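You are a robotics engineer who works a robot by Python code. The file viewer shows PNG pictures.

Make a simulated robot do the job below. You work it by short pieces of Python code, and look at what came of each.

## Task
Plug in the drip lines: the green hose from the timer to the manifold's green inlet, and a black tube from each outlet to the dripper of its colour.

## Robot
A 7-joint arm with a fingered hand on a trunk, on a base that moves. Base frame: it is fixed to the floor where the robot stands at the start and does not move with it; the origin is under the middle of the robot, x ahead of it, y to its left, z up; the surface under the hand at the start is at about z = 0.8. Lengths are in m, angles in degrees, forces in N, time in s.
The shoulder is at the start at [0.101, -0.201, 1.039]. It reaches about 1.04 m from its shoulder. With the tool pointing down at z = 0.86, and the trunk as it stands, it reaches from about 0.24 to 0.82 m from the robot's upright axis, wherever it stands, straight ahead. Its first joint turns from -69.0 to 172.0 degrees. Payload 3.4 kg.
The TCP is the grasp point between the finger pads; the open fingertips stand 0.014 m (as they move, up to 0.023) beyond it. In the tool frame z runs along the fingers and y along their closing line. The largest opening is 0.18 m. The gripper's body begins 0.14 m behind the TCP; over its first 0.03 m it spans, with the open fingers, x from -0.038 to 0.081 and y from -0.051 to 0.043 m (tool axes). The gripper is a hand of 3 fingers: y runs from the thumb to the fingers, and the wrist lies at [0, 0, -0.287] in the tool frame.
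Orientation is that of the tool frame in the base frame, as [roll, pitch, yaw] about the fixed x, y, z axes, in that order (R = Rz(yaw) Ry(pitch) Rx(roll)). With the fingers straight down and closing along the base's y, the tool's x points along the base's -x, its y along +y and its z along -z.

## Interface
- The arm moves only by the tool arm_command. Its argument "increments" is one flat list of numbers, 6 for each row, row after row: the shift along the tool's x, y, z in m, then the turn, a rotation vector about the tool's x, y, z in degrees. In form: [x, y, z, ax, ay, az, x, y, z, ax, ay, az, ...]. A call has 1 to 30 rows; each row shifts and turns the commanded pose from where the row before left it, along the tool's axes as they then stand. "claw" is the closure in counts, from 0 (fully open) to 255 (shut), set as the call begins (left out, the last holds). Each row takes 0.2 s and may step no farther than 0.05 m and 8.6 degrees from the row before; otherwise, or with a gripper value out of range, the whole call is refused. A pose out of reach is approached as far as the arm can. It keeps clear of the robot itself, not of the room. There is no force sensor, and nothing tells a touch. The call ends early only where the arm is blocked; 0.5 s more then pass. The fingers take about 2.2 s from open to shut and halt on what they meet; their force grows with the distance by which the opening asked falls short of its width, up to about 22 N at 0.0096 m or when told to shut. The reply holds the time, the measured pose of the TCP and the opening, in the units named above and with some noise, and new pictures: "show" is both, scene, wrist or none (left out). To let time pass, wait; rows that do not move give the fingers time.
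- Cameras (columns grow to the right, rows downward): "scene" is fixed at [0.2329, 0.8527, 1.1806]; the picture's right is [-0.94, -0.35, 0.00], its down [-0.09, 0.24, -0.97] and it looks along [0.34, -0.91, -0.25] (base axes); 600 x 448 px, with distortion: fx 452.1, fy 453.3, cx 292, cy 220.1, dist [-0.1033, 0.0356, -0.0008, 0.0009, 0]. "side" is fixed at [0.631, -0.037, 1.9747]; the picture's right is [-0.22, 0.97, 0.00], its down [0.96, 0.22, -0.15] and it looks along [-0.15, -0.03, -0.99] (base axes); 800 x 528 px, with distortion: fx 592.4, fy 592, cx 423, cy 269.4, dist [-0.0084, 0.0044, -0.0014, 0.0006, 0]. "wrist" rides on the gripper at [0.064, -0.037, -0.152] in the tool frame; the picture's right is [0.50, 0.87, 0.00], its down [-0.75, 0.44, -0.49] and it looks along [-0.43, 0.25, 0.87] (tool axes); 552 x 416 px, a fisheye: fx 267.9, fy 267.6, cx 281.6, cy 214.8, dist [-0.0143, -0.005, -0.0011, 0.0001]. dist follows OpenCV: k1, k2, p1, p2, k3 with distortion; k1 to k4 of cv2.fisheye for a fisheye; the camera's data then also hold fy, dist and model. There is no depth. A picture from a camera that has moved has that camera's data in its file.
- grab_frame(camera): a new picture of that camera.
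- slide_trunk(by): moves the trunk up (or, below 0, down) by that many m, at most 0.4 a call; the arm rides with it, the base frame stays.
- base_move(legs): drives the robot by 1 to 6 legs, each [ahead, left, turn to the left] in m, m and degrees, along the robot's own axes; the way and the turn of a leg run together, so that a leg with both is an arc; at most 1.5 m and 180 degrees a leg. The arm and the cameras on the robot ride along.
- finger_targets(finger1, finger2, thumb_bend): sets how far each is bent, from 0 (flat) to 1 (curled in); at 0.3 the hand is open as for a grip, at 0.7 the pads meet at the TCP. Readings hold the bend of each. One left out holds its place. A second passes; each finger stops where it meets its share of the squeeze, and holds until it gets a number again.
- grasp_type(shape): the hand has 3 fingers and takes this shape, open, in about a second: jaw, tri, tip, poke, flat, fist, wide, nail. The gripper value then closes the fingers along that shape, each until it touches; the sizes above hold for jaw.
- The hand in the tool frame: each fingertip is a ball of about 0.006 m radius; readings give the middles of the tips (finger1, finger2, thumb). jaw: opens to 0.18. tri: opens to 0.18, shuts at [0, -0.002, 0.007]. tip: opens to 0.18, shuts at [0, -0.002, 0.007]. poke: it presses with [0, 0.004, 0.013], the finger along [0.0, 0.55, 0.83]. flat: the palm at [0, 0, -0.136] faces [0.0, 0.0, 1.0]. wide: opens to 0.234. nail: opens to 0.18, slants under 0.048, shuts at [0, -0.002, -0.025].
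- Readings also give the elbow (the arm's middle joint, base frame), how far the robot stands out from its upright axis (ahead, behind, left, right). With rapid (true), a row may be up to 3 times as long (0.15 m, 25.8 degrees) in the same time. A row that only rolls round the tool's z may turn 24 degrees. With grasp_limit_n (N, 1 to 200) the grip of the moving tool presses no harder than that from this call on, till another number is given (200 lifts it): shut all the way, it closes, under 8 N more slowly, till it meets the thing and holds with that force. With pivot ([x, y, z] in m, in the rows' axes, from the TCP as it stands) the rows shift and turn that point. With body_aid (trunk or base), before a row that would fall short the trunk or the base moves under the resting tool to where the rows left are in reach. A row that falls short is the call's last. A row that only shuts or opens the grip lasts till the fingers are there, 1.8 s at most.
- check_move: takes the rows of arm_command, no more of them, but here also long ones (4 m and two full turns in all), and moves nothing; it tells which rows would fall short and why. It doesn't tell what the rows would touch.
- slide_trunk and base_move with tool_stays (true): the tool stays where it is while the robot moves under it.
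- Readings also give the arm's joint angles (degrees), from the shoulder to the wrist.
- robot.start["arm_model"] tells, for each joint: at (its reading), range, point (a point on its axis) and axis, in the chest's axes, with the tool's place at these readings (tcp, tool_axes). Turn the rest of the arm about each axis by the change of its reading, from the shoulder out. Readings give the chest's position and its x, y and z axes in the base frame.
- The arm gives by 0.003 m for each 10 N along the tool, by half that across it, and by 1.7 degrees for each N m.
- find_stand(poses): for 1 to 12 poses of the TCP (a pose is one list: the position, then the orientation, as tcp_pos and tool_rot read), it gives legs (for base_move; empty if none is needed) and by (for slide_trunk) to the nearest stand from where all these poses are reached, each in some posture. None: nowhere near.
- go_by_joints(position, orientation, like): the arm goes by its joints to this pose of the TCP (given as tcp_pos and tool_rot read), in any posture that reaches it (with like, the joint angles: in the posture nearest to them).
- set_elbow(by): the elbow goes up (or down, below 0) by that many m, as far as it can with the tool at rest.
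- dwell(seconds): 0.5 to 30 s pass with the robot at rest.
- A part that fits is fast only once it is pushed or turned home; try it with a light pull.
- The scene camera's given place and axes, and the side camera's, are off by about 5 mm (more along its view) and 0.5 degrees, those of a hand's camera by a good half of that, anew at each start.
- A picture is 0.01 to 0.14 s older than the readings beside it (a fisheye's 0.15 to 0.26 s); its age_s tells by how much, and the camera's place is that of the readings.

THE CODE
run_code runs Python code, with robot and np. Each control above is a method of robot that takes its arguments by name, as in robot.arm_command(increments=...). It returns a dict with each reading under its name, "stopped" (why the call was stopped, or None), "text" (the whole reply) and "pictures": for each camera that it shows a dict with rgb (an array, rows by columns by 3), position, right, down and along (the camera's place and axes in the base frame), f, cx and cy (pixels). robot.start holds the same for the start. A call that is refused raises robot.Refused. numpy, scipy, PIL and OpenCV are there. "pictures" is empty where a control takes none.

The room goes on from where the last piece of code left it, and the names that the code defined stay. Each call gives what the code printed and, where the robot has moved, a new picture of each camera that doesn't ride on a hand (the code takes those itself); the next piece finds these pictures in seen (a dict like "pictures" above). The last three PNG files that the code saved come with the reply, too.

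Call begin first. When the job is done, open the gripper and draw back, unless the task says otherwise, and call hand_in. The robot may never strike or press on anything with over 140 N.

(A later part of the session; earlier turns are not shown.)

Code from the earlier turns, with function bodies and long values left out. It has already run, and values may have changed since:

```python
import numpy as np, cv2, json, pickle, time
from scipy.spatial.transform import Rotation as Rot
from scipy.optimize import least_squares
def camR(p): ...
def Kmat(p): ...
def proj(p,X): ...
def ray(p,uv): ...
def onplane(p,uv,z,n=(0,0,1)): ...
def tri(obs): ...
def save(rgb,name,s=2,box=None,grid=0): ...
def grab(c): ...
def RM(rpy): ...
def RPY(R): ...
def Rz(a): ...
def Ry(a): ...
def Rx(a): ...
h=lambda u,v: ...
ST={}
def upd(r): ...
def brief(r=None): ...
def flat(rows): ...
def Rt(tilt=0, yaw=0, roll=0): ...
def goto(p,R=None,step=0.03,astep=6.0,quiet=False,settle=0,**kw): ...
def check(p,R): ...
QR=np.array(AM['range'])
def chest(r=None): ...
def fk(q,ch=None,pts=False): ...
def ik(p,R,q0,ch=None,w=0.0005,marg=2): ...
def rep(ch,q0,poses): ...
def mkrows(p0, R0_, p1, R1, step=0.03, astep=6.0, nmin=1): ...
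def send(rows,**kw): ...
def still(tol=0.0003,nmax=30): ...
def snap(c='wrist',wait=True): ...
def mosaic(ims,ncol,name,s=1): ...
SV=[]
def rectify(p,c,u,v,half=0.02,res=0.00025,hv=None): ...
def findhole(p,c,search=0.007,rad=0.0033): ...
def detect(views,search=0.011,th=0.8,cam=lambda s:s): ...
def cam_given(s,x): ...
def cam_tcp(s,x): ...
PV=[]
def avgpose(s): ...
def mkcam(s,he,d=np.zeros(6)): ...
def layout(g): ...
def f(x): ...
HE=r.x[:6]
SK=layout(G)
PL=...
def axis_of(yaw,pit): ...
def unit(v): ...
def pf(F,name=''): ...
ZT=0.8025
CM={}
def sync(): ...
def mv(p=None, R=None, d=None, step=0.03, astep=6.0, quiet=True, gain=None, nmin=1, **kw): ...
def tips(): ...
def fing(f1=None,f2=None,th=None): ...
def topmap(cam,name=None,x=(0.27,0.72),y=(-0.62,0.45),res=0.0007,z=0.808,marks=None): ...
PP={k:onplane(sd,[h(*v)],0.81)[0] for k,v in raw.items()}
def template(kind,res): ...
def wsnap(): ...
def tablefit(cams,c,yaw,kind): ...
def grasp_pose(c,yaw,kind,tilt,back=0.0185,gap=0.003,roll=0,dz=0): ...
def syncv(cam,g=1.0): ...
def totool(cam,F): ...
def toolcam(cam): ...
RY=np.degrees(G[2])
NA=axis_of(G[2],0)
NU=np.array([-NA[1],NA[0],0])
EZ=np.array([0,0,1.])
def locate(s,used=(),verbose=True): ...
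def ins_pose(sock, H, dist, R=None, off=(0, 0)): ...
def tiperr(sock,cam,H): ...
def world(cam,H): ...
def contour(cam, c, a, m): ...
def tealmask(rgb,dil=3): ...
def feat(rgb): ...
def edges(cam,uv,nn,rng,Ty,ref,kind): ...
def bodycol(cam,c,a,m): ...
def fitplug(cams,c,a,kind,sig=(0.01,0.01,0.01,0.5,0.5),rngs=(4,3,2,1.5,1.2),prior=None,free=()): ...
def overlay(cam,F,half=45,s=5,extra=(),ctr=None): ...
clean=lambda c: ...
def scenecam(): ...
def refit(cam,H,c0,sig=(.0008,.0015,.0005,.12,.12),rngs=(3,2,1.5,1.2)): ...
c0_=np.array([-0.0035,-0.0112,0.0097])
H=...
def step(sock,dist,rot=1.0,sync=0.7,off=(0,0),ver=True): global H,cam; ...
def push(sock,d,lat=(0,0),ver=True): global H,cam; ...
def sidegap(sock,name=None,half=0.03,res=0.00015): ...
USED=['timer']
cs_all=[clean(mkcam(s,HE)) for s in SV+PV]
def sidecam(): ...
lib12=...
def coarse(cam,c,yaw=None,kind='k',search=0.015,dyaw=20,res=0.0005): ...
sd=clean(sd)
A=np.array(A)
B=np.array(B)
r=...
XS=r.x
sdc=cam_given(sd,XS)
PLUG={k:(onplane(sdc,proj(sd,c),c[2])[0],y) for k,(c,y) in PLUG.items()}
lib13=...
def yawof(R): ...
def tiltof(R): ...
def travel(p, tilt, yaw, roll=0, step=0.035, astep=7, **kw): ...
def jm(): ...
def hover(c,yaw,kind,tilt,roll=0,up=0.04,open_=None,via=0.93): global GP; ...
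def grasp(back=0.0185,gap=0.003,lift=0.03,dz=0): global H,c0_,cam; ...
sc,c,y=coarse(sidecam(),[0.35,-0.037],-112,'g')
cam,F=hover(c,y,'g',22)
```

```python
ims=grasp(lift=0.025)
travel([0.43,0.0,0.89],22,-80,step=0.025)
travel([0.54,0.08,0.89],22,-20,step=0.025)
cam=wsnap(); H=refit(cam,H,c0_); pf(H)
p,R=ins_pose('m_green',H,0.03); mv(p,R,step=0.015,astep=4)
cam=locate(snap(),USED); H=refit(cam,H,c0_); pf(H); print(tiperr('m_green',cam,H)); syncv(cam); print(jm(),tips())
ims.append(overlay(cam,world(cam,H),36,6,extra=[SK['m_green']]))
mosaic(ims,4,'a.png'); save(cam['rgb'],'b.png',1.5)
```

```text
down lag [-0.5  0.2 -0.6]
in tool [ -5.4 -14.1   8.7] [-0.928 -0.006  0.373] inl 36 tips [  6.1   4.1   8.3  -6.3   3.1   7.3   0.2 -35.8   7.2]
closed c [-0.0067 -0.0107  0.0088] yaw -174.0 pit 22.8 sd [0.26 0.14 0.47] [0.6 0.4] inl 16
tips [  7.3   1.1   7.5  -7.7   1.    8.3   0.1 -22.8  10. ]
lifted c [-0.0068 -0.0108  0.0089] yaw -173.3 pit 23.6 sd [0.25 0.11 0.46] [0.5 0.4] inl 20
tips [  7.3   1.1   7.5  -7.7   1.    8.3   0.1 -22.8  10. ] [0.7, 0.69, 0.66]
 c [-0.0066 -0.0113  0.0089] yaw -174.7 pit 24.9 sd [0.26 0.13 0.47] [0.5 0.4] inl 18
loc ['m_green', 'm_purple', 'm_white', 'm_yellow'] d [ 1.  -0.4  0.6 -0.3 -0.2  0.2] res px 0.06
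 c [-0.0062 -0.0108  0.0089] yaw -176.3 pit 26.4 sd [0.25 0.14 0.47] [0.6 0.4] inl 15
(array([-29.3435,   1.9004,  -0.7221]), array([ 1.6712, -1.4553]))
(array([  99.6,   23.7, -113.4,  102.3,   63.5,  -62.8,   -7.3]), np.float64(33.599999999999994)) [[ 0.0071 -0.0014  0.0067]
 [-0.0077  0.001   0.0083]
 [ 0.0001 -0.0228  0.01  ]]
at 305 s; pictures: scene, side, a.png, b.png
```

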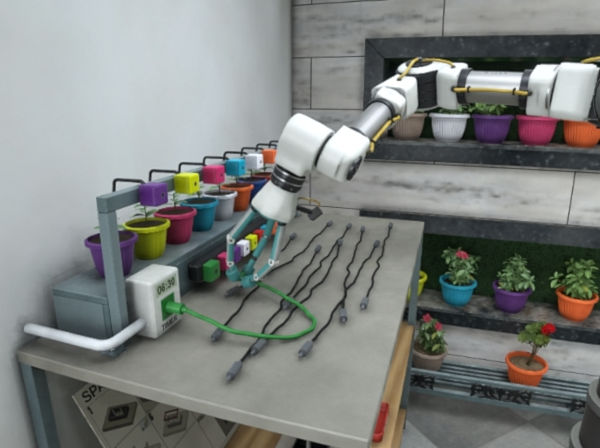

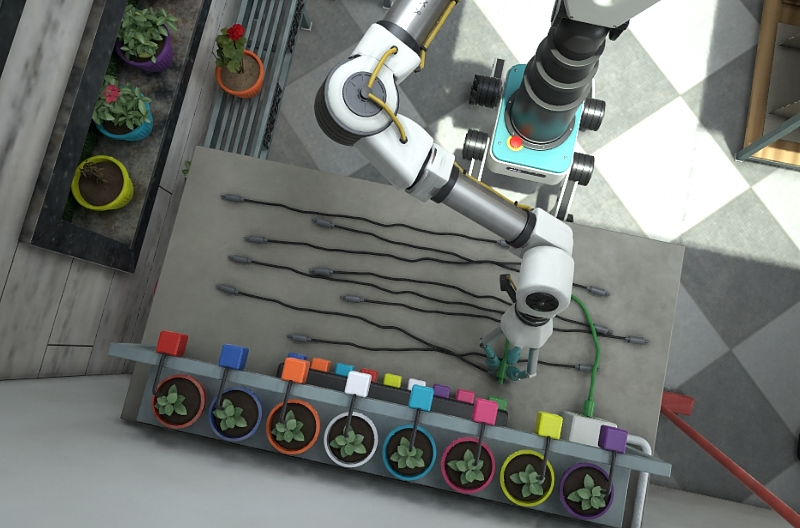

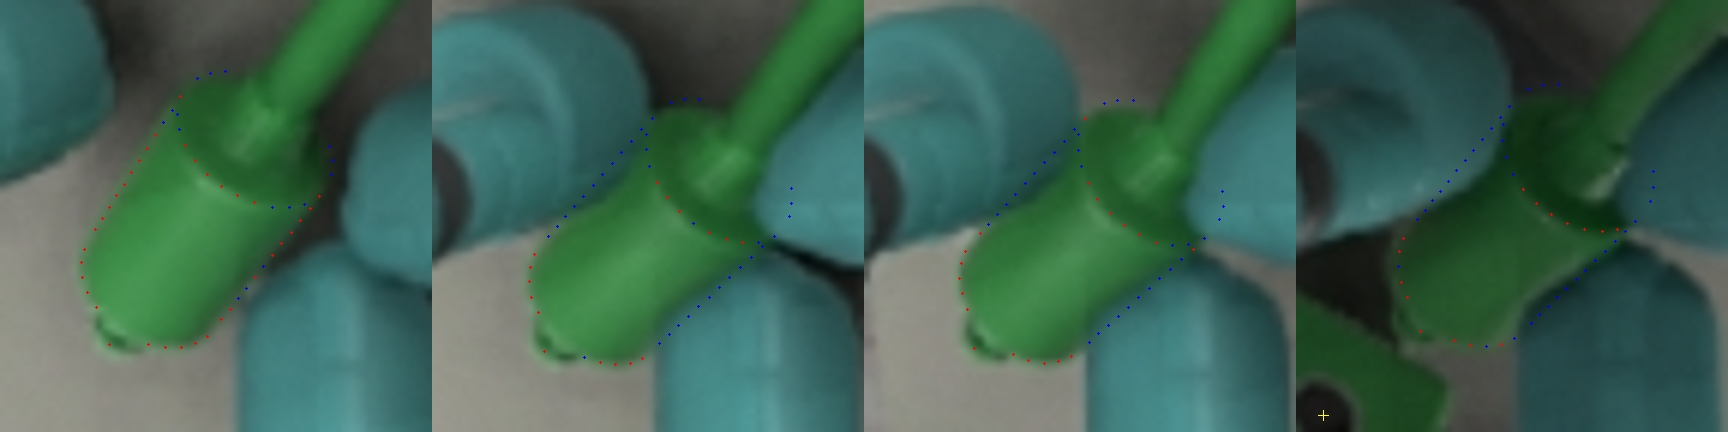

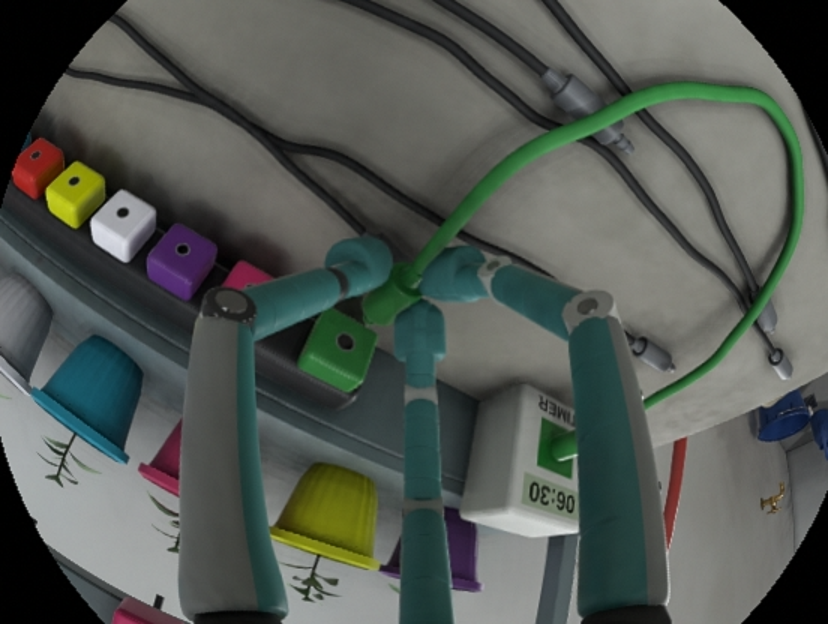

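```python
ims=[]; im2=[]
step('m_green',0.012); step('m_green',0.003,rot=0.5); e,an=step('m_green',0.002,rot=0); im2.append(sidegap('m_green'))
mosaic(ims,3,'a.png'); ims=[]
if np.hypot(e[1],e[2])<1:
    for d in (0.004,0.004,0.004):
        e,an,lag=push('m_green',d); im2.append(sidegap('m_green'))
        if lag[0]<-6 or abs(an).max()>9: break
    mosaic(ims,3,'c.png')
mosaic(im2,4,'b.png')
```

```text
d 12.0 H [ -7.1 -11.3   8.8] -173.3 23.6 inl 15 tip [-12.1  -1.5   1.4] ang [-2.9  2.8] lag [-0.7  0.2 -0.3] n 4 tips [  7.1  -1.4   6.7  -7.7   1.    8.3   0.1 -22.8  10. ]
d 3.0 H [ -7.  -11.5   8.7] -173.8 23.0 inl 17 tip [-2.9 -0.8  1.9] ang [-1.2  2.1] lag [ 0.3 -0.6  1.5] n 4 tips [  7.1  -1.4   6.7  -7.7   1.    8.3   0.1 -22.8  10. ]
d 2.0 H [ -7.4 -11.4   8.6] -173.1 19.1 inl 18 tip [-2.  -0.8  2.7] ang [-2.1  5.9] lag [-0.2 -0.5  0.7] n 4 tips [  7.1  -1.4   6.7  -7.7   1.    8.3   0.1 -22.8  10. ]
at 311 s; pictures: scene, side, a.png, b.png
```

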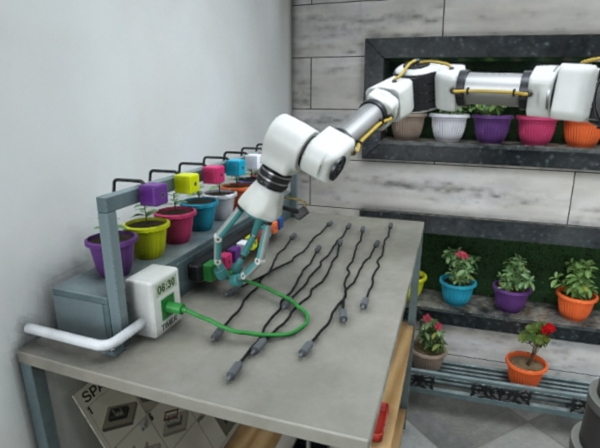

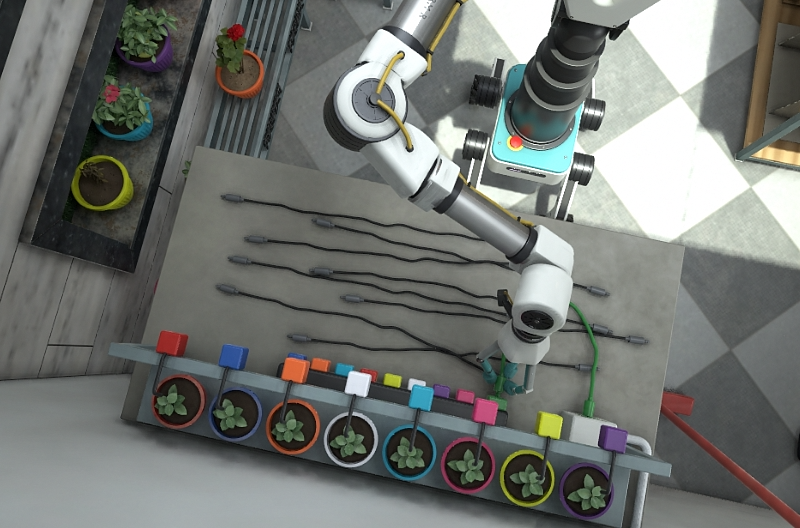

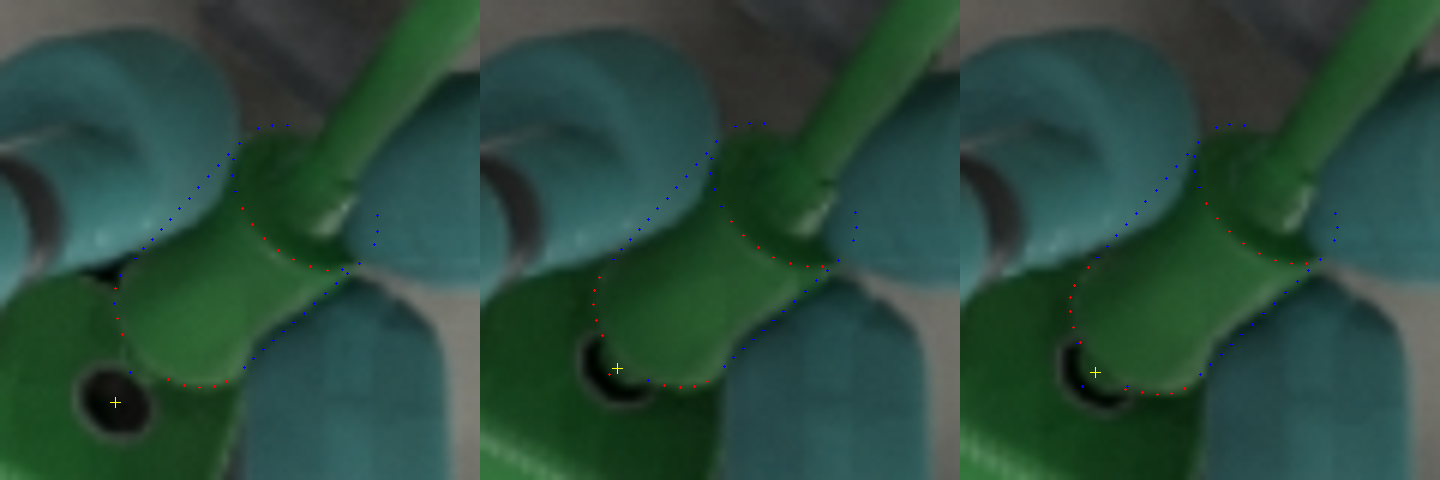

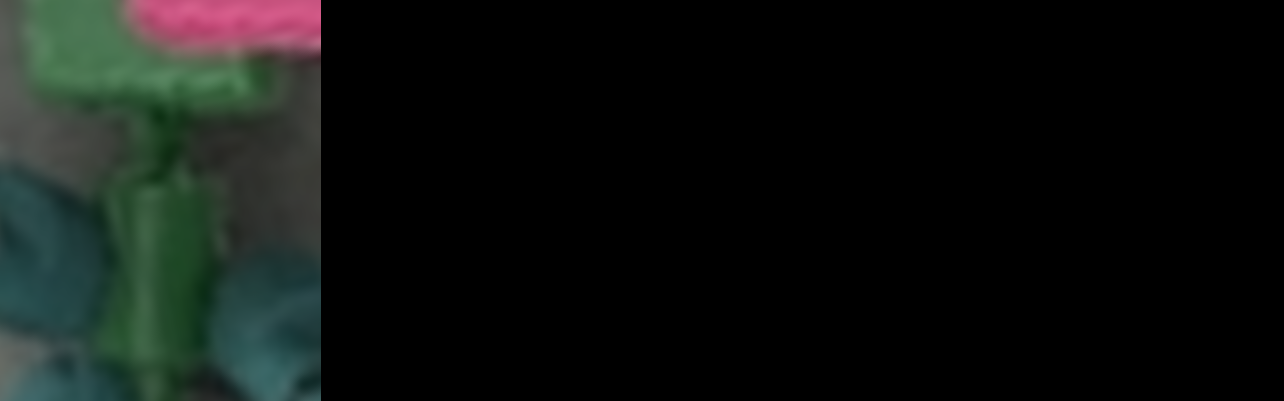

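```python
Hf=fitplug([clean(toolcam(cam))],H['c'],H['a'],'g',sig=(.005,.005,.005,.12,.12),rngs=(2,1.5,1.2)); pf(Hf,'free')
sv=sidecam(); W_=world(cam,H); F2=fitplug([clean(cam),sv],W_['c']+[0.002,0,-0.002],W_['a'],'g',sig=(.005,.005,.005,.12,.12),rngs=(2,1.5,1.2)); pf(F2,'two'); print(totool(cam,F2), (F2['c']+F2['a']*0.02575-SK['m_green'])*1000)
Ft=fitplug([sv],SK['timer']-NA*0.0144,NA,'g',sig=(.005,.005,.0001,.12,.001),rngs=(2,1.5,1.2)); print('timer plug by side cam',(Ft['c']-(SK['timer']-NA*0.0144))*1000)
ims=[]; im2=[]
e,an,lag=push('m_green',0.002,(0,0.0025)); im2.append(sidegap('m_green'))
for d in (0.004,0.004):
    e,an,lag=push('m_green',d); im2.append(sidegap('m_green'))
    if lag[0]<-6 or abs(an).max()>9: break
mosaic(ims,3,'a.png'); mosaic(im2,3,'b.png')
```

```text
free c [-0.0096 -0.0109  0.0124] yaw -172.2 pit 17.2 sd [0.77 0.22 1.48] [0.5 0.7] inl 22
two c [0.6511 0.113  0.8421] yaw -1.5 pit 7.7 sd [0.26 0.12 0.23] [0.4 0.4] inl 17
(array([-0.0095, -0.0108,  0.0122]), array([-0.9473, -0.1199,  0.2972])) [ 1.294  -0.1217  1.0756]
timer plug by side cam [-1.1407 -0.6947 -0.0013]
H [ -6.8 -11.3   9. ] -171.3 19.3 inl 19 tip [-0.5 -1.5  3.6] ang [-3.8  5.5] lag [-0.1 -0.  -0.6] n 4 tips [  6.6  -0.3   6.2  -5.6   2.3   7.   -0.2 -22.9  12. ]
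H [ -6.2 -11.3   9. ] -173.3 18.6 inl 21 tip [ 1.2 -1.   3.6] ang [-2.1  6.2] lag [-1.9 -0.4 -0.7] n 4 tips [  8.1  -0.5   7.1  -5.    1.8   5.4  -0.2 -22.9  12. ]
H [ -5.7 -11.6   8.9] -173.0 18.1 inl 19 tip [ 2.2 -1.3  3.4] ang [-2.5  6.5] lag [-4.4 -0.1 -0.8] n 4 tips [  8.5  -1.4   7.3  -3.7   1.2   6.4   0.2 -24.3  11. ]
at 316 s; pictures: scene, side, a.png, b.png
```

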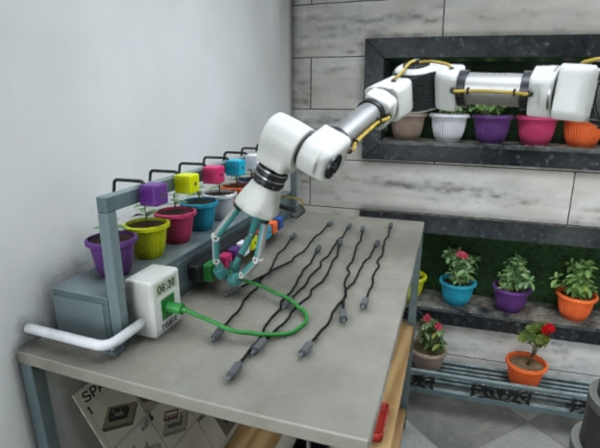

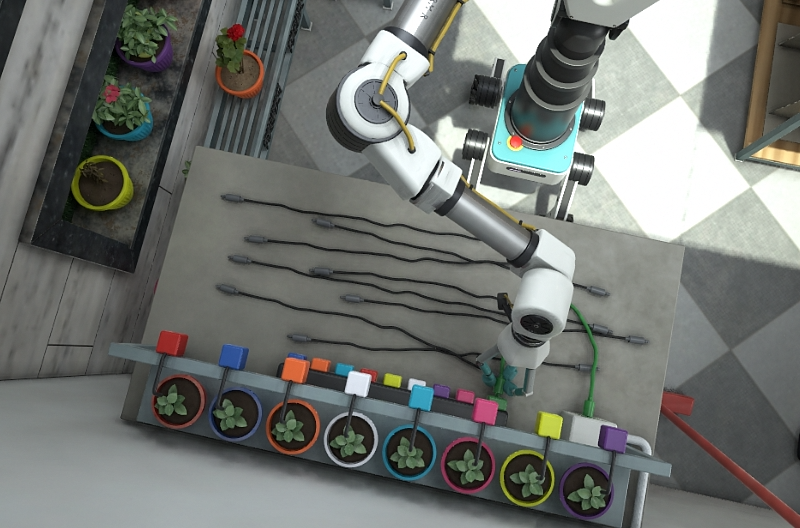

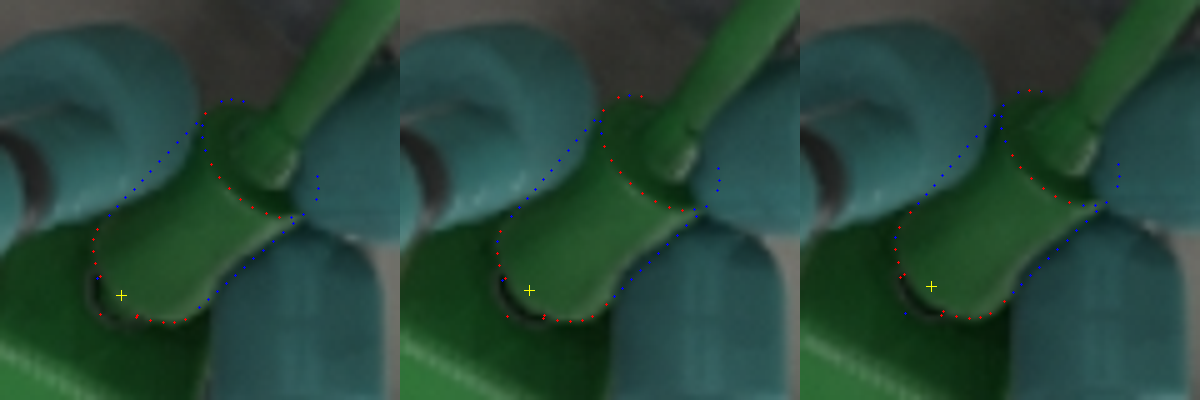

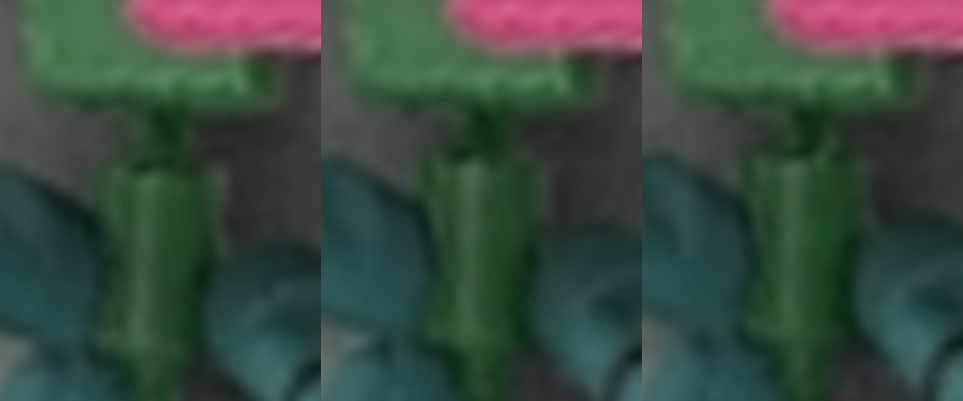

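```python
ims=[]; im2=[]; c0_=np.array([-0.008,-0.0112,0.0122]); H['c']=c0_.copy()
prev=-4.4
for i in range(6):
    e,an,lag=push('m_green',0.0025); im2.append(sidegap('m_green'))
    if lag[0]>prev+0.8 or lag[0]<-9.5 or abs(an).max()>14: break
    prev=lag[0]
mosaic(ims,3,'a.png'); mosaic(im2,3,'b.png')
```

```text
H [ -6.5 -11.2  11.9] -174.1 15.4 inl 19 tip [ 5.1 -0.3  1.8] ang [-1.7  9.1] lag [-5.7 -0.1 -1.1] n 4 tips [ 10.4  -1.4   6.9  -2.9   1.5   6.    0.2 -24.3  11. ]
H [ -5.8 -11.3  12. ] -174.0 13.9 inl 20 tip [ 5.6 -0.3  2. ] ang [-1.7 10.4] lag [-7.   0.1 -1.1] n 4 tips [ 11.4  -1.2   6.8  -2.3   1.3   5.9   0.2 -24.3  11. ]
H [ -4.6 -11.   12.7] -175.7 20.8 inl 8 tip [12.8 -2.3 -1.9] ang [0.1 4.2] lag [-1.9 -2.8 -1.3] n 4 tips [ 10.7   7.    9.9 -12.2   6.1  10.2  -0.3 -19.8   9.9]
at 323 s; pictures: scene, side, a.png, b.png
```

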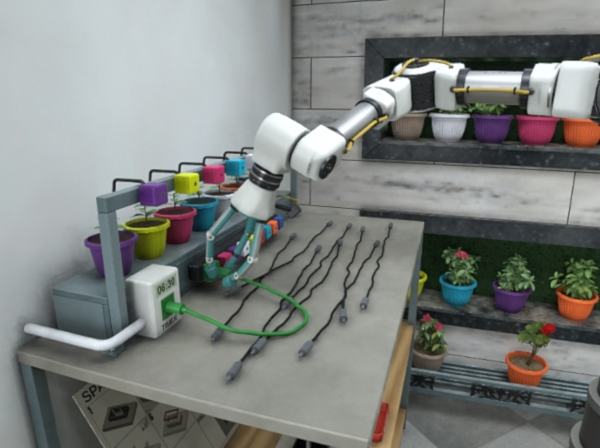

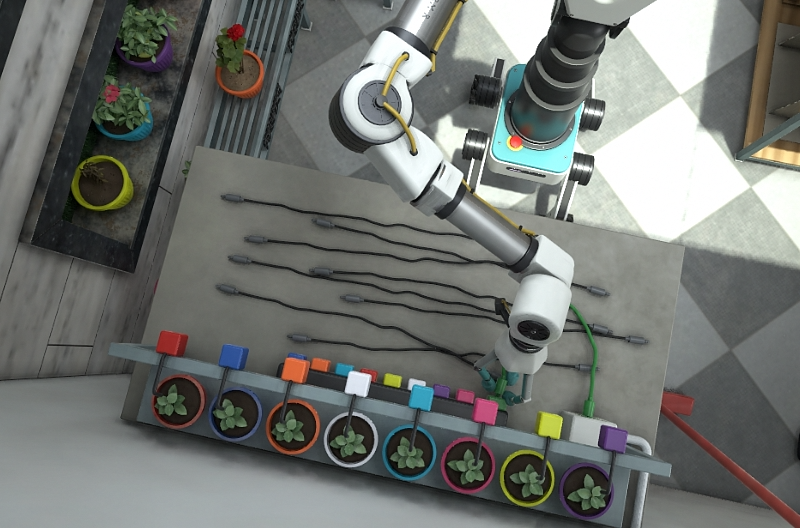

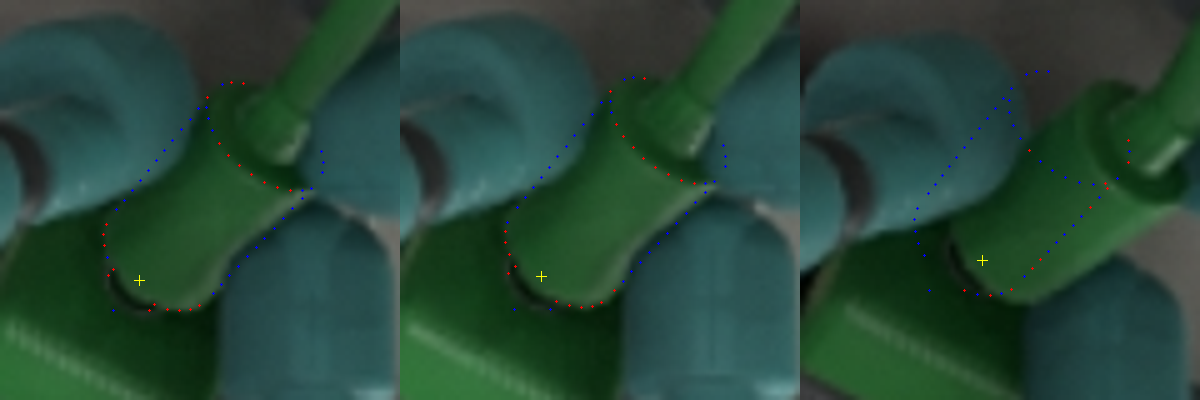

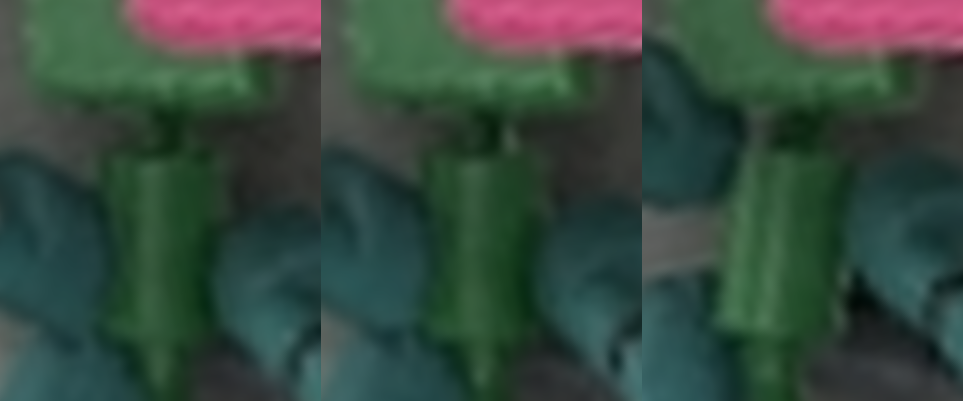

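```python
def sockfit(sock,cam,kind,depth0=0.006,yaws=(0,),pits=(0,),side=True):
    m=PL[kind]; sv=clean(sidecam()); cm=clean(cam); best=None
    for y in yaws:
        for p_ in pits:
            a=axis_of(np.radians(RY+y),np.radians(p_)); c=SK[sock]+a*(depth0-m['Lb']-m['L']/2)
            F=fitplug([sv,cm] if side else [cm],c,a,kind,sig=(.004,.003,.003,.15,.15),rngs=(3,2,1.5,1.2))
            if best is None or F['inl']>best['inl']: best=F
    F=best; tip=F['c']+F['a']*(m['L']/2+m['Lb'])-SK[sock]
    print('sockfit tip',(np.array([tip@NA,tip@NU,tip[2]])*1000).round(1),'yaw %.1f pit %.1f inl %.0f'%(F['yaw']-RY,F['pit'],F['inl']))
    return F,sv
F,sv=sockfit('m_green',cam,'g',0.0055,(-12,-8),(0,5,10)); print(totool(cam,F))
T=(cam['tR2']@tips().T).T+cam['tp2']; a=F['a']; u=unit(np.cross(EZ,a)); w=np.cross(a,u); print('tips in plug frame',((T-F['c'])@np.array([a,u,w]).T*1000).round(1))
mosaic([overlay(cam,F,40,7,extra=[SK['m_green']]),overlay(sv,F,20,14)],2,'a.png')
```

```text
sockfit tip [ 4.3 -1.3  2.5] yaw -7.9 pit 3.8 inl 24
(array([ 0.0006, -0.0059,  0.0052]), array([-0.9117, -0.2081,  0.3541]))
tips in plug frame [[-10.2  11.1  -8. ]
 [ 10.9  14.6   0.1]
 [  5.4 -13.   -4.2]]
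at 323 s; pictures: a.png
```

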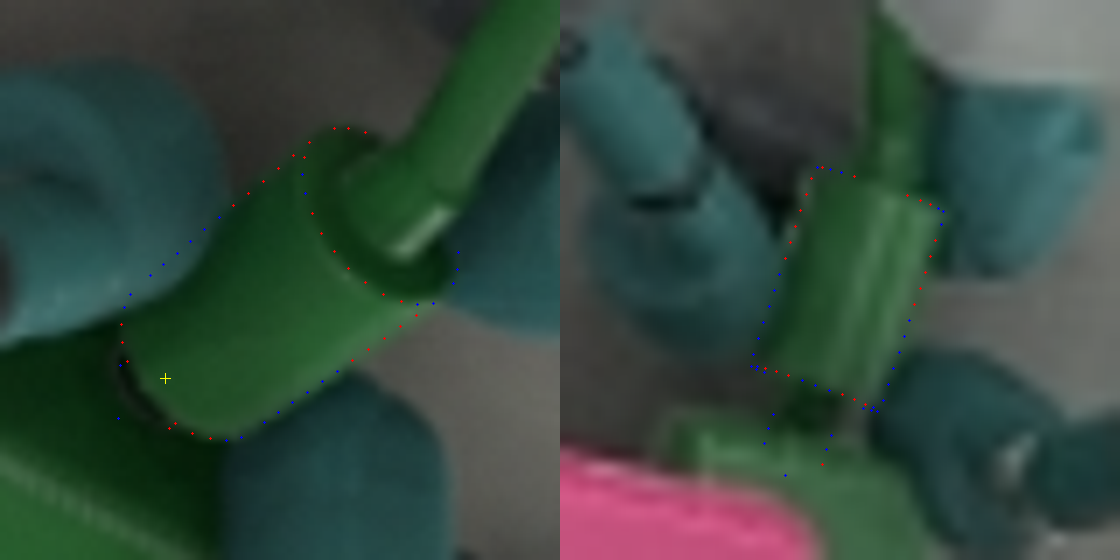

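```python
def sockstate(sock,kind,F,sig=(.003,.003,.003,.15,.15),ver=True):
    global cam,sv
    cam=clean(locate(snap(),USED+[sock],verbose=False)); sv=clean(sidecam()); m=PL[kind]
    F=fitplug([sv,cam],F['c'],F['a'],kind,sig=sig,rngs=(3,2,1.5,1.2)); tip=F['c']+F['a']*(m['L']/2+m['Lb'])-SK[sock]
    T=(cam['tR2']@tips().T).T+cam['tp2']; a=F['a']; u=unit(np.cross(EZ,a)); w=np.cross(a,u)
    F['tip']=np.array([tip@NA,tip@NU,tip[2]])*1000; F['ang']=np.array([F['yaw']-RY,F['pit']]); F['lag']=(cam['tp2']-CM['p'])*1000; F['ft']=(T-F['c'])@np.array([a,u,w]).T*1000
    if ver: print('tip',F['tip'].round(1),'ang',F['ang'].round(1),'inl %.0f'%F['inl'],'lag',F['lag'].round(1),'n',cam['n'],'fingers',F['ft'].round(0).astype(int).tolist())
    return F
def two(F,sock): return np.hstack([overlay(cam,F,36,5,extra=[SK[sock]]),overlay(sv,F,18,10)])
ims=[]
mv(cam['tp2']+[0.0005,0,0],nmin=3,gain=0); F=sockstate('m_green','g',F); ims.append(two(F,'m_green'))
# turn the hand about the barb's tip
tipw=F['c']+F['a']*0.02575; Q=Rot.from_rotvec(np.cross(F['a'],NA)).as_matrix()
mv(tipw+Q@(CM['p']-tipw),Q@CM['R'],step=0.002,astep=1.5,gain=0); F['c']=tipw-NA*0.02575; F['a']=NA
F=sockstate('m_green','g',F); ims.append(two(F,'m_green'))
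mosaic(ims,2,'a.png')
# check of the seated timer plug with a free fit
Ft=fitplug([sv,cam],SK['timer']-NA*0.0144,NA,'g',sig=(.005,.005,.005,.12,.12),rngs=(2,1.5,1.2)); pf(Ft); print((Ft['c']-(SK['timer']-NA*0.0144))*1000)
```

```text
tip [ 4.2 -1.1  2.4] ang [-6.9  3.8] inl 22 lag [-0.9 -0.5 -0.1] n 4 fingers [[-10, 11, -8], [11, 14, 0], [5, -12, -5]]
tip [ 4.8 -1.3  2.8] ang [0.7 1.9] inl 20 lag [-0.  -1.3 -0.5] n 3 fingers [[-12, 12, -9], [12, 14, 0], [5, -12, -5]]
 c [0.6567 0.281  0.8466] yaw 0.7 pit -0.6 sd [0.25 0.28 0.84] [1.  1.8] inl 22
[-1.1466 -1.2966  2.1267]
at 326 s; pictures: scene, side, a.png
```

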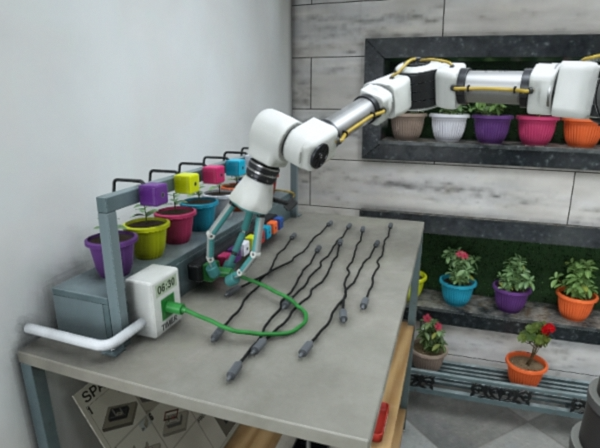

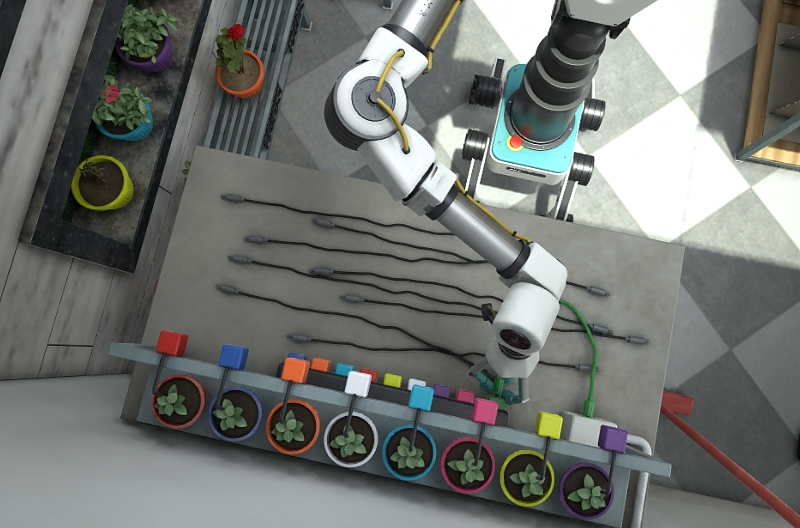

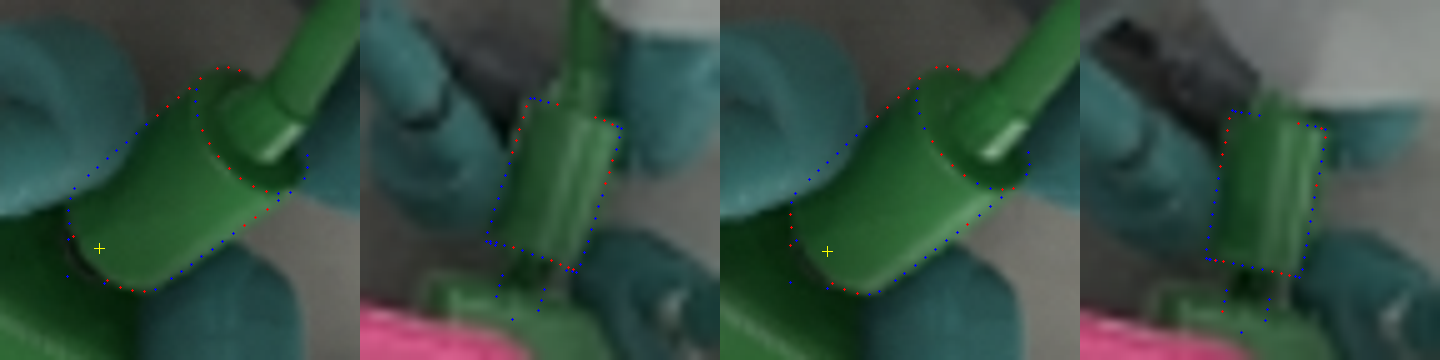

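```python
SB=np.array([0.0011,0.0009,0])
def sidecam():
    q=cam_given(dict(grab('side')),XS); q['position']=q['position']+SB; return q
ims=[]
mv(d=F['lag']/1000*[0,1,1],nmin=2,gain=0)
fing(th=0.60); fing(0.67,0.67)
F=sockstate('m_green','g',F); ims.append(two(F,'m_green')); print(tips())
mosaic(ims,1,'a.png',1.5)
```

```text
tip [5.6 0.  2.1] ang [4.7 1.3] inl 30 lag [ 0.2  0.2 -0.6] n 3 fingers [[-15, 12, -6], [9, 15, 2], [4, -24, -3]]
[[ 0.0149  0.0068  0.0057]
 [-0.011   0.0076  0.0069]
 [ 0.     -0.0304  0.0083]]
at 332 s; pictures: scene, side, a.png
```

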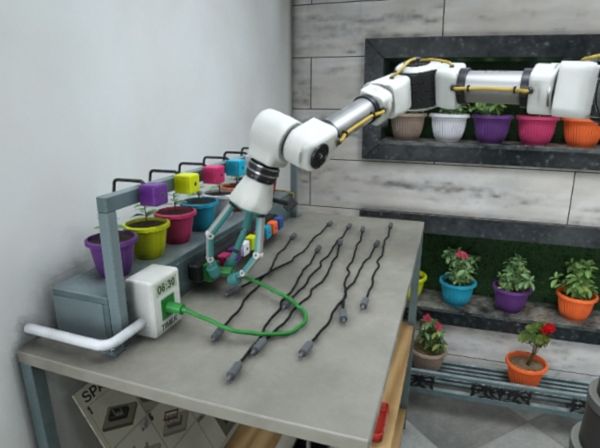

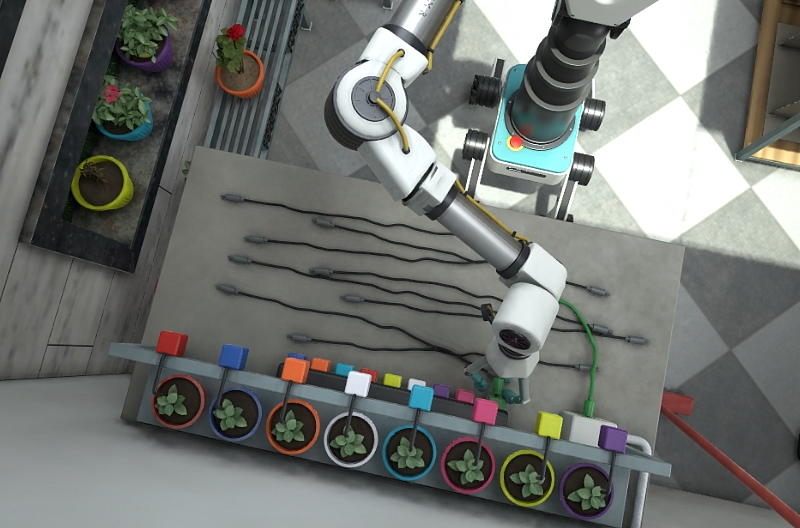

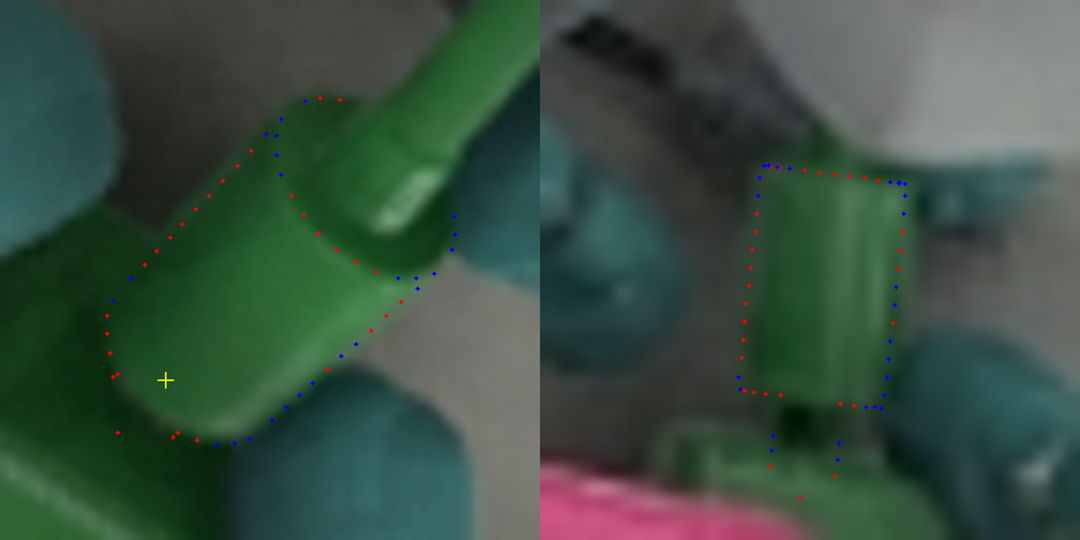

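```python
def regrip(sock,kind,F,tilt=38,back=0.0185):
    m=PL[kind]; R=Rt(tilt,RY)
    mv(d=NU*0.005,nmin=2,gain=0); fing(0.70,0.70,0.565 if kind=='g' else 0.59)
    F=sockstate(sock,kind,F); syncv(cam)
    Pg=F['c']+F['a']*(m['L']/2-back); p=Pg-R@np.array([0,0.0033-m['R']-0.006-0.003,0.008])
    mv(p,R,step=0.003,astep=3,gain=0); F=sockstate(sock,kind,F); syncv(cam)
    Pg=F['c']+F['a']*(m['L']/2-back); p=Pg-R@np.array([0,0.0033-m['R']-0.006+0.0005,0.008])
    mv(p,R,step=0.002,gain=0); fing(th=0.70); return sockstate(sock,kind,F)
F=regrip('m_green','g',F); save(two(F,'m_green'),'a.png',1.5); print(tips())
```

```text
tip [ 5.7 -0.7  1.8] ang [3.9 1.9] inl 27 lag [ 0.1  0.4 -0.5] n 3 fingers [[-6, 15, -3], [6, 16, 1], [6, -26, -2]]
tip [5.5 0.1 1.4] ang [4.5 0.9] inl 33 lag [-1.   0.1  0.7] n 4 fingers [[-9, 18, -2], [1, 17, 5], [-7, -24, 1]]
tip [ 5.7 -0.   1.3] ang [3.7 1.6] inl 22 lag [ 0.2 -0.4 -0.2] n 4 fingers [[-10, 13, -4], [0, 12, 4], [-3, -14, -3]]
[[ 0.0071  0.002   0.0078]
 [-0.0056  0.0021  0.0071]
 [-0.0001 -0.0239  0.012 ]]
at 341 s; pictures: scene, side, a.png
```

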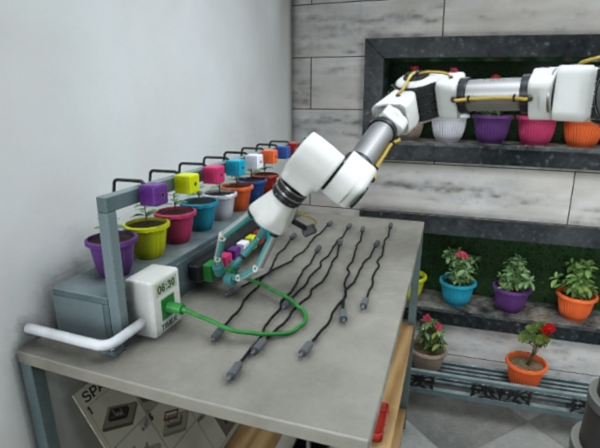

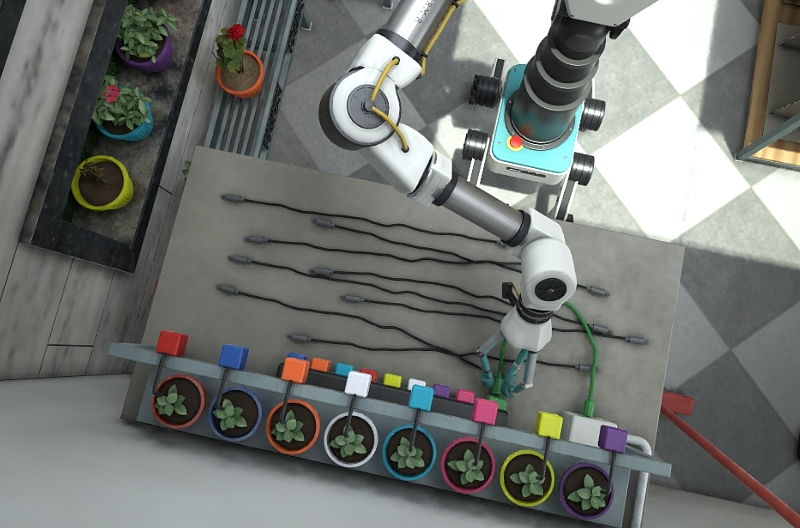

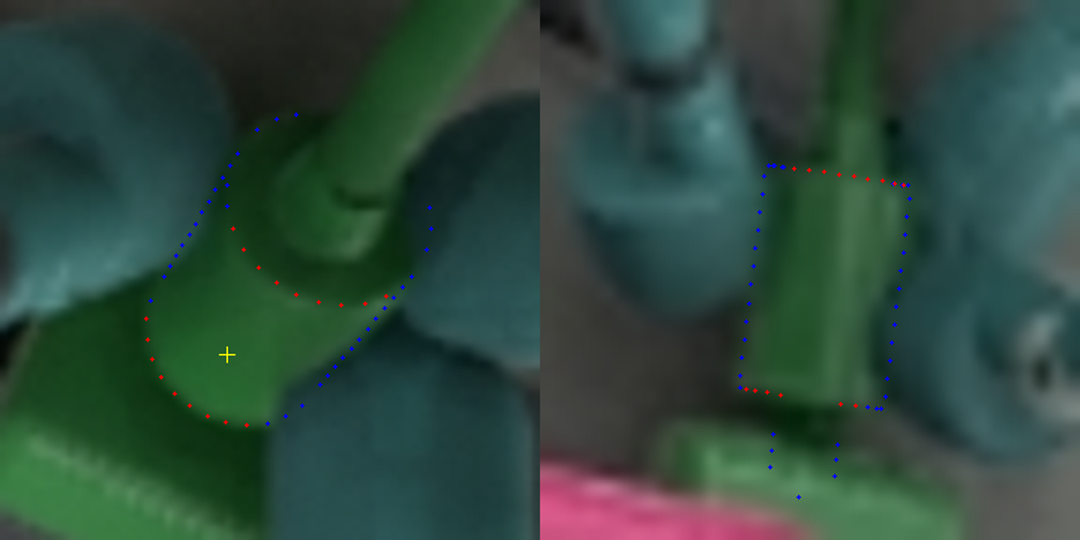

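```python
def drive(sock,kind,F,n=10,d=0.002,maxlag=8.5,k=0.35):
    ims=[]
    for i in range(n):
        lat=np.clip(F['ang']*k,-1.5,1.5)/1000
        fw=d if abs(F['ang']).max()<6 else 0
        mv(d=NA*fw+NU*lat[0]+EZ*lat[1],step=0.002,nmin=2,gain=0)
        G_=dict(F); G_['c']=F['c']+NA*fw*0.4; F=sockstate(sock,kind,G_)
        if F['inl']<14:
            G_['c']=SK[sock]-NA*(PL[kind]['L']/2+0.0006); G_['a']=NA; F2=sockstate(sock,kind,G_)
            if F2['inl']>F['inl']: F=F2
        ims.append(two(F,sock))
        if F['tip'][0]>10.5 or F['lag'][0]<-maxlag: break
    return F,ims
F,ims=drive('m_green','g',F); mosaic(ims[-4:],2,'a.png')
```

```text
tip [5.8 0.1 1.3] ang [4.2 0.9] inl 19 lag [-0.7 -1.2 -0.6] n 4 fingers [[-9, 13, -3], [1, 13, 4], [-3, -14, -2]]
tip [ 6.  -0.4  1.1] ang [3.2 1.4] inl 19 lag [-2.5 -1.8 -0.7] n 4 fingers [[-9, 12, -3], [-2, 12, 5], [-2, -13, -1]]
tip [7.  0.  1.3] ang [2.5 1.7] inl 20 lag [-3.1 -1.8 -1.2] n 4 fingers [[-10, 13, -3], [-2, 12, 5], [-2, -14, -1]]
tip [7.3 0.  1.1] ang [2.7 1.2] inl 21 lag [-4.  -2.2 -1.5] n 4 fingers [[-9, 13, -3], [-1, 13, 5], [-2, -13, -1]]
tip [7.9 0.  1.3] ang [-0.6  1.5] inl 18 lag [-1.3 -3.2 -1.5] n 4 fingers [[-5, 13, -2], [5, 12, 4], [3, -15, -1]]
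tip [ 8.  -0.1  1.4] ang [-1.9  1.4] inl 18 lag [-2.6 -3.1 -1.9] n 4 fingers [[-5, 12, -3], [5, 12, 4], [4, -15, -1]]
tip [ 7.7 -0.4  1.4] ang [-1.8  1.2] inl 19 lag [-3.1 -2.9 -2. ] n 4 fingers [[-4, 12, -4], [5, 13, 4], [6, -15, -1]]
tip [ 8.2 -0.8  1.6] ang [-0.5  1.1] inl 17 lag [-2.5 -3.  -1.7] n 4 fingers [[-3, 11, -5], [5, 12, 4], [8, -15, 0]]
tip [9.4 0.1 1.7] ang [1.2 1.5] inl 17 lag [-2.9 -2.6 -2. ] n 4 fingers [[-2, 12, -5], [6, 12, 4], [8, -15, 0]]
tip [10.1 -1.5  1.1] ang [0.3 0.1] inl 16 lag [-3.8 -2.9 -1.9] n 4 fingers [[-2, 13, -5], [6, 13, 4], [8, -14, 1]]
at 357 s; pictures: scene, side, a.png
```

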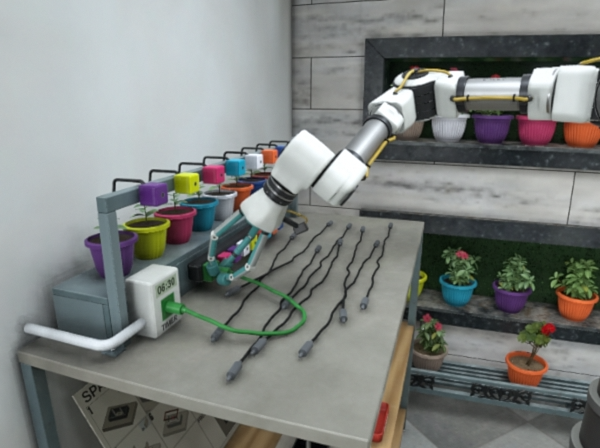

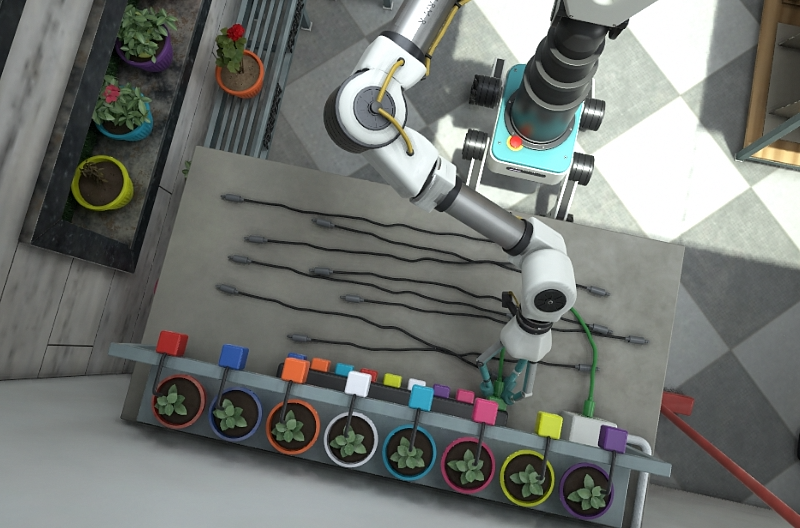

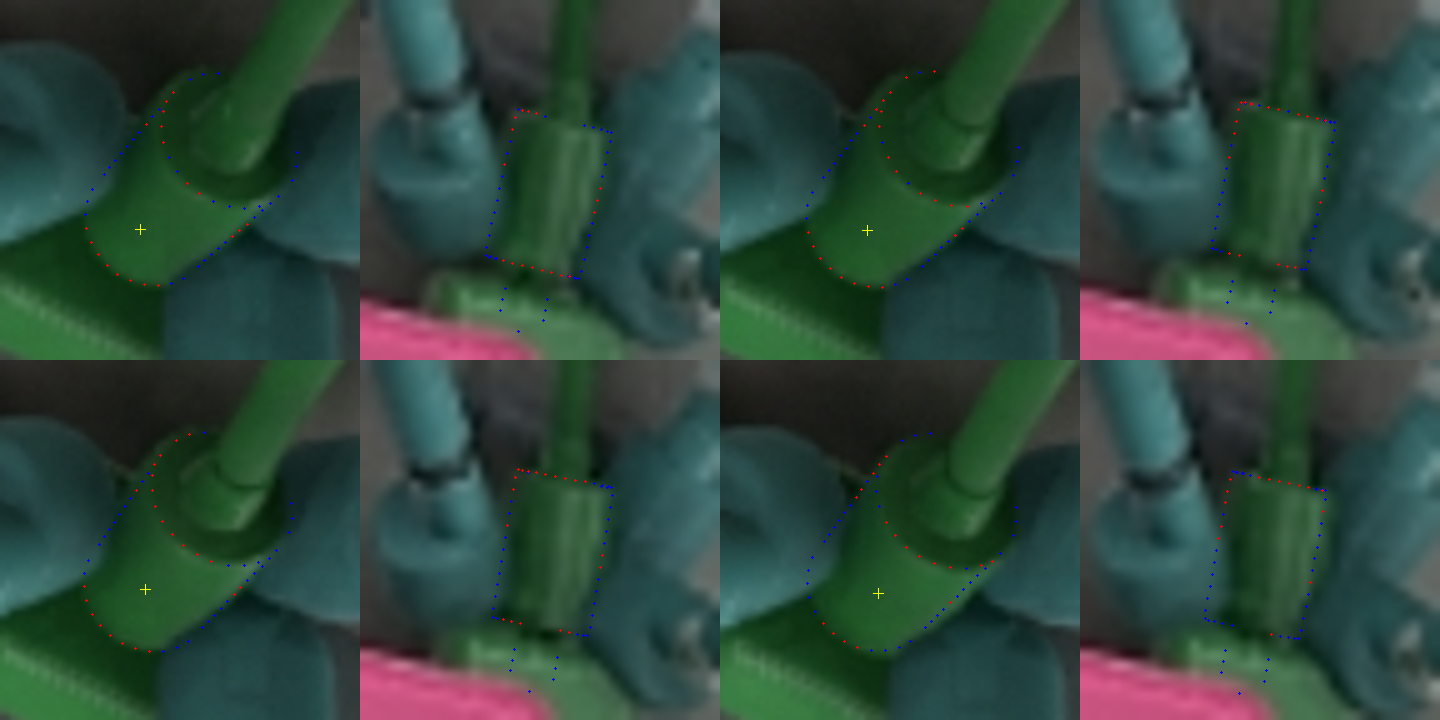

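```python
ims=[]; im2=[sidegap('m_green')]
mv(d=[0,-0.0028,-0.0019],nmin=3,gain=0); F=sockstate('m_green','g',F); ims.append(two(F,'m_green')); im2.append(sidegap('m_green'))
mv(d=NA*0.002,nmin=3,gain=0); F=sockstate('m_green','g',F); ims.append(two(F,'m_green')); im2.append(sidegap('m_green'))
mosaic(ims,2,'a.png'); mosaic(im2,3,'b.png')
```

```text
tip [10.3  0.2  1.6] ang [2.2 1.4] inl 15 lag [-3.5 -0.8 -0.4] n 4 fingers [[-2, 12, -5], [7, 12, 4], [8, -14, 0]]
tip [10.1  0.1  1.8] ang [2.8 1.9] inl 18 lag [-5.5 -1.  -0.4] n 4 fingers [[-2, 12, -5], [7, 12, 4], [8, -14, 0]]
at 359 s; pictures: scene, side, a.png, b.png
```

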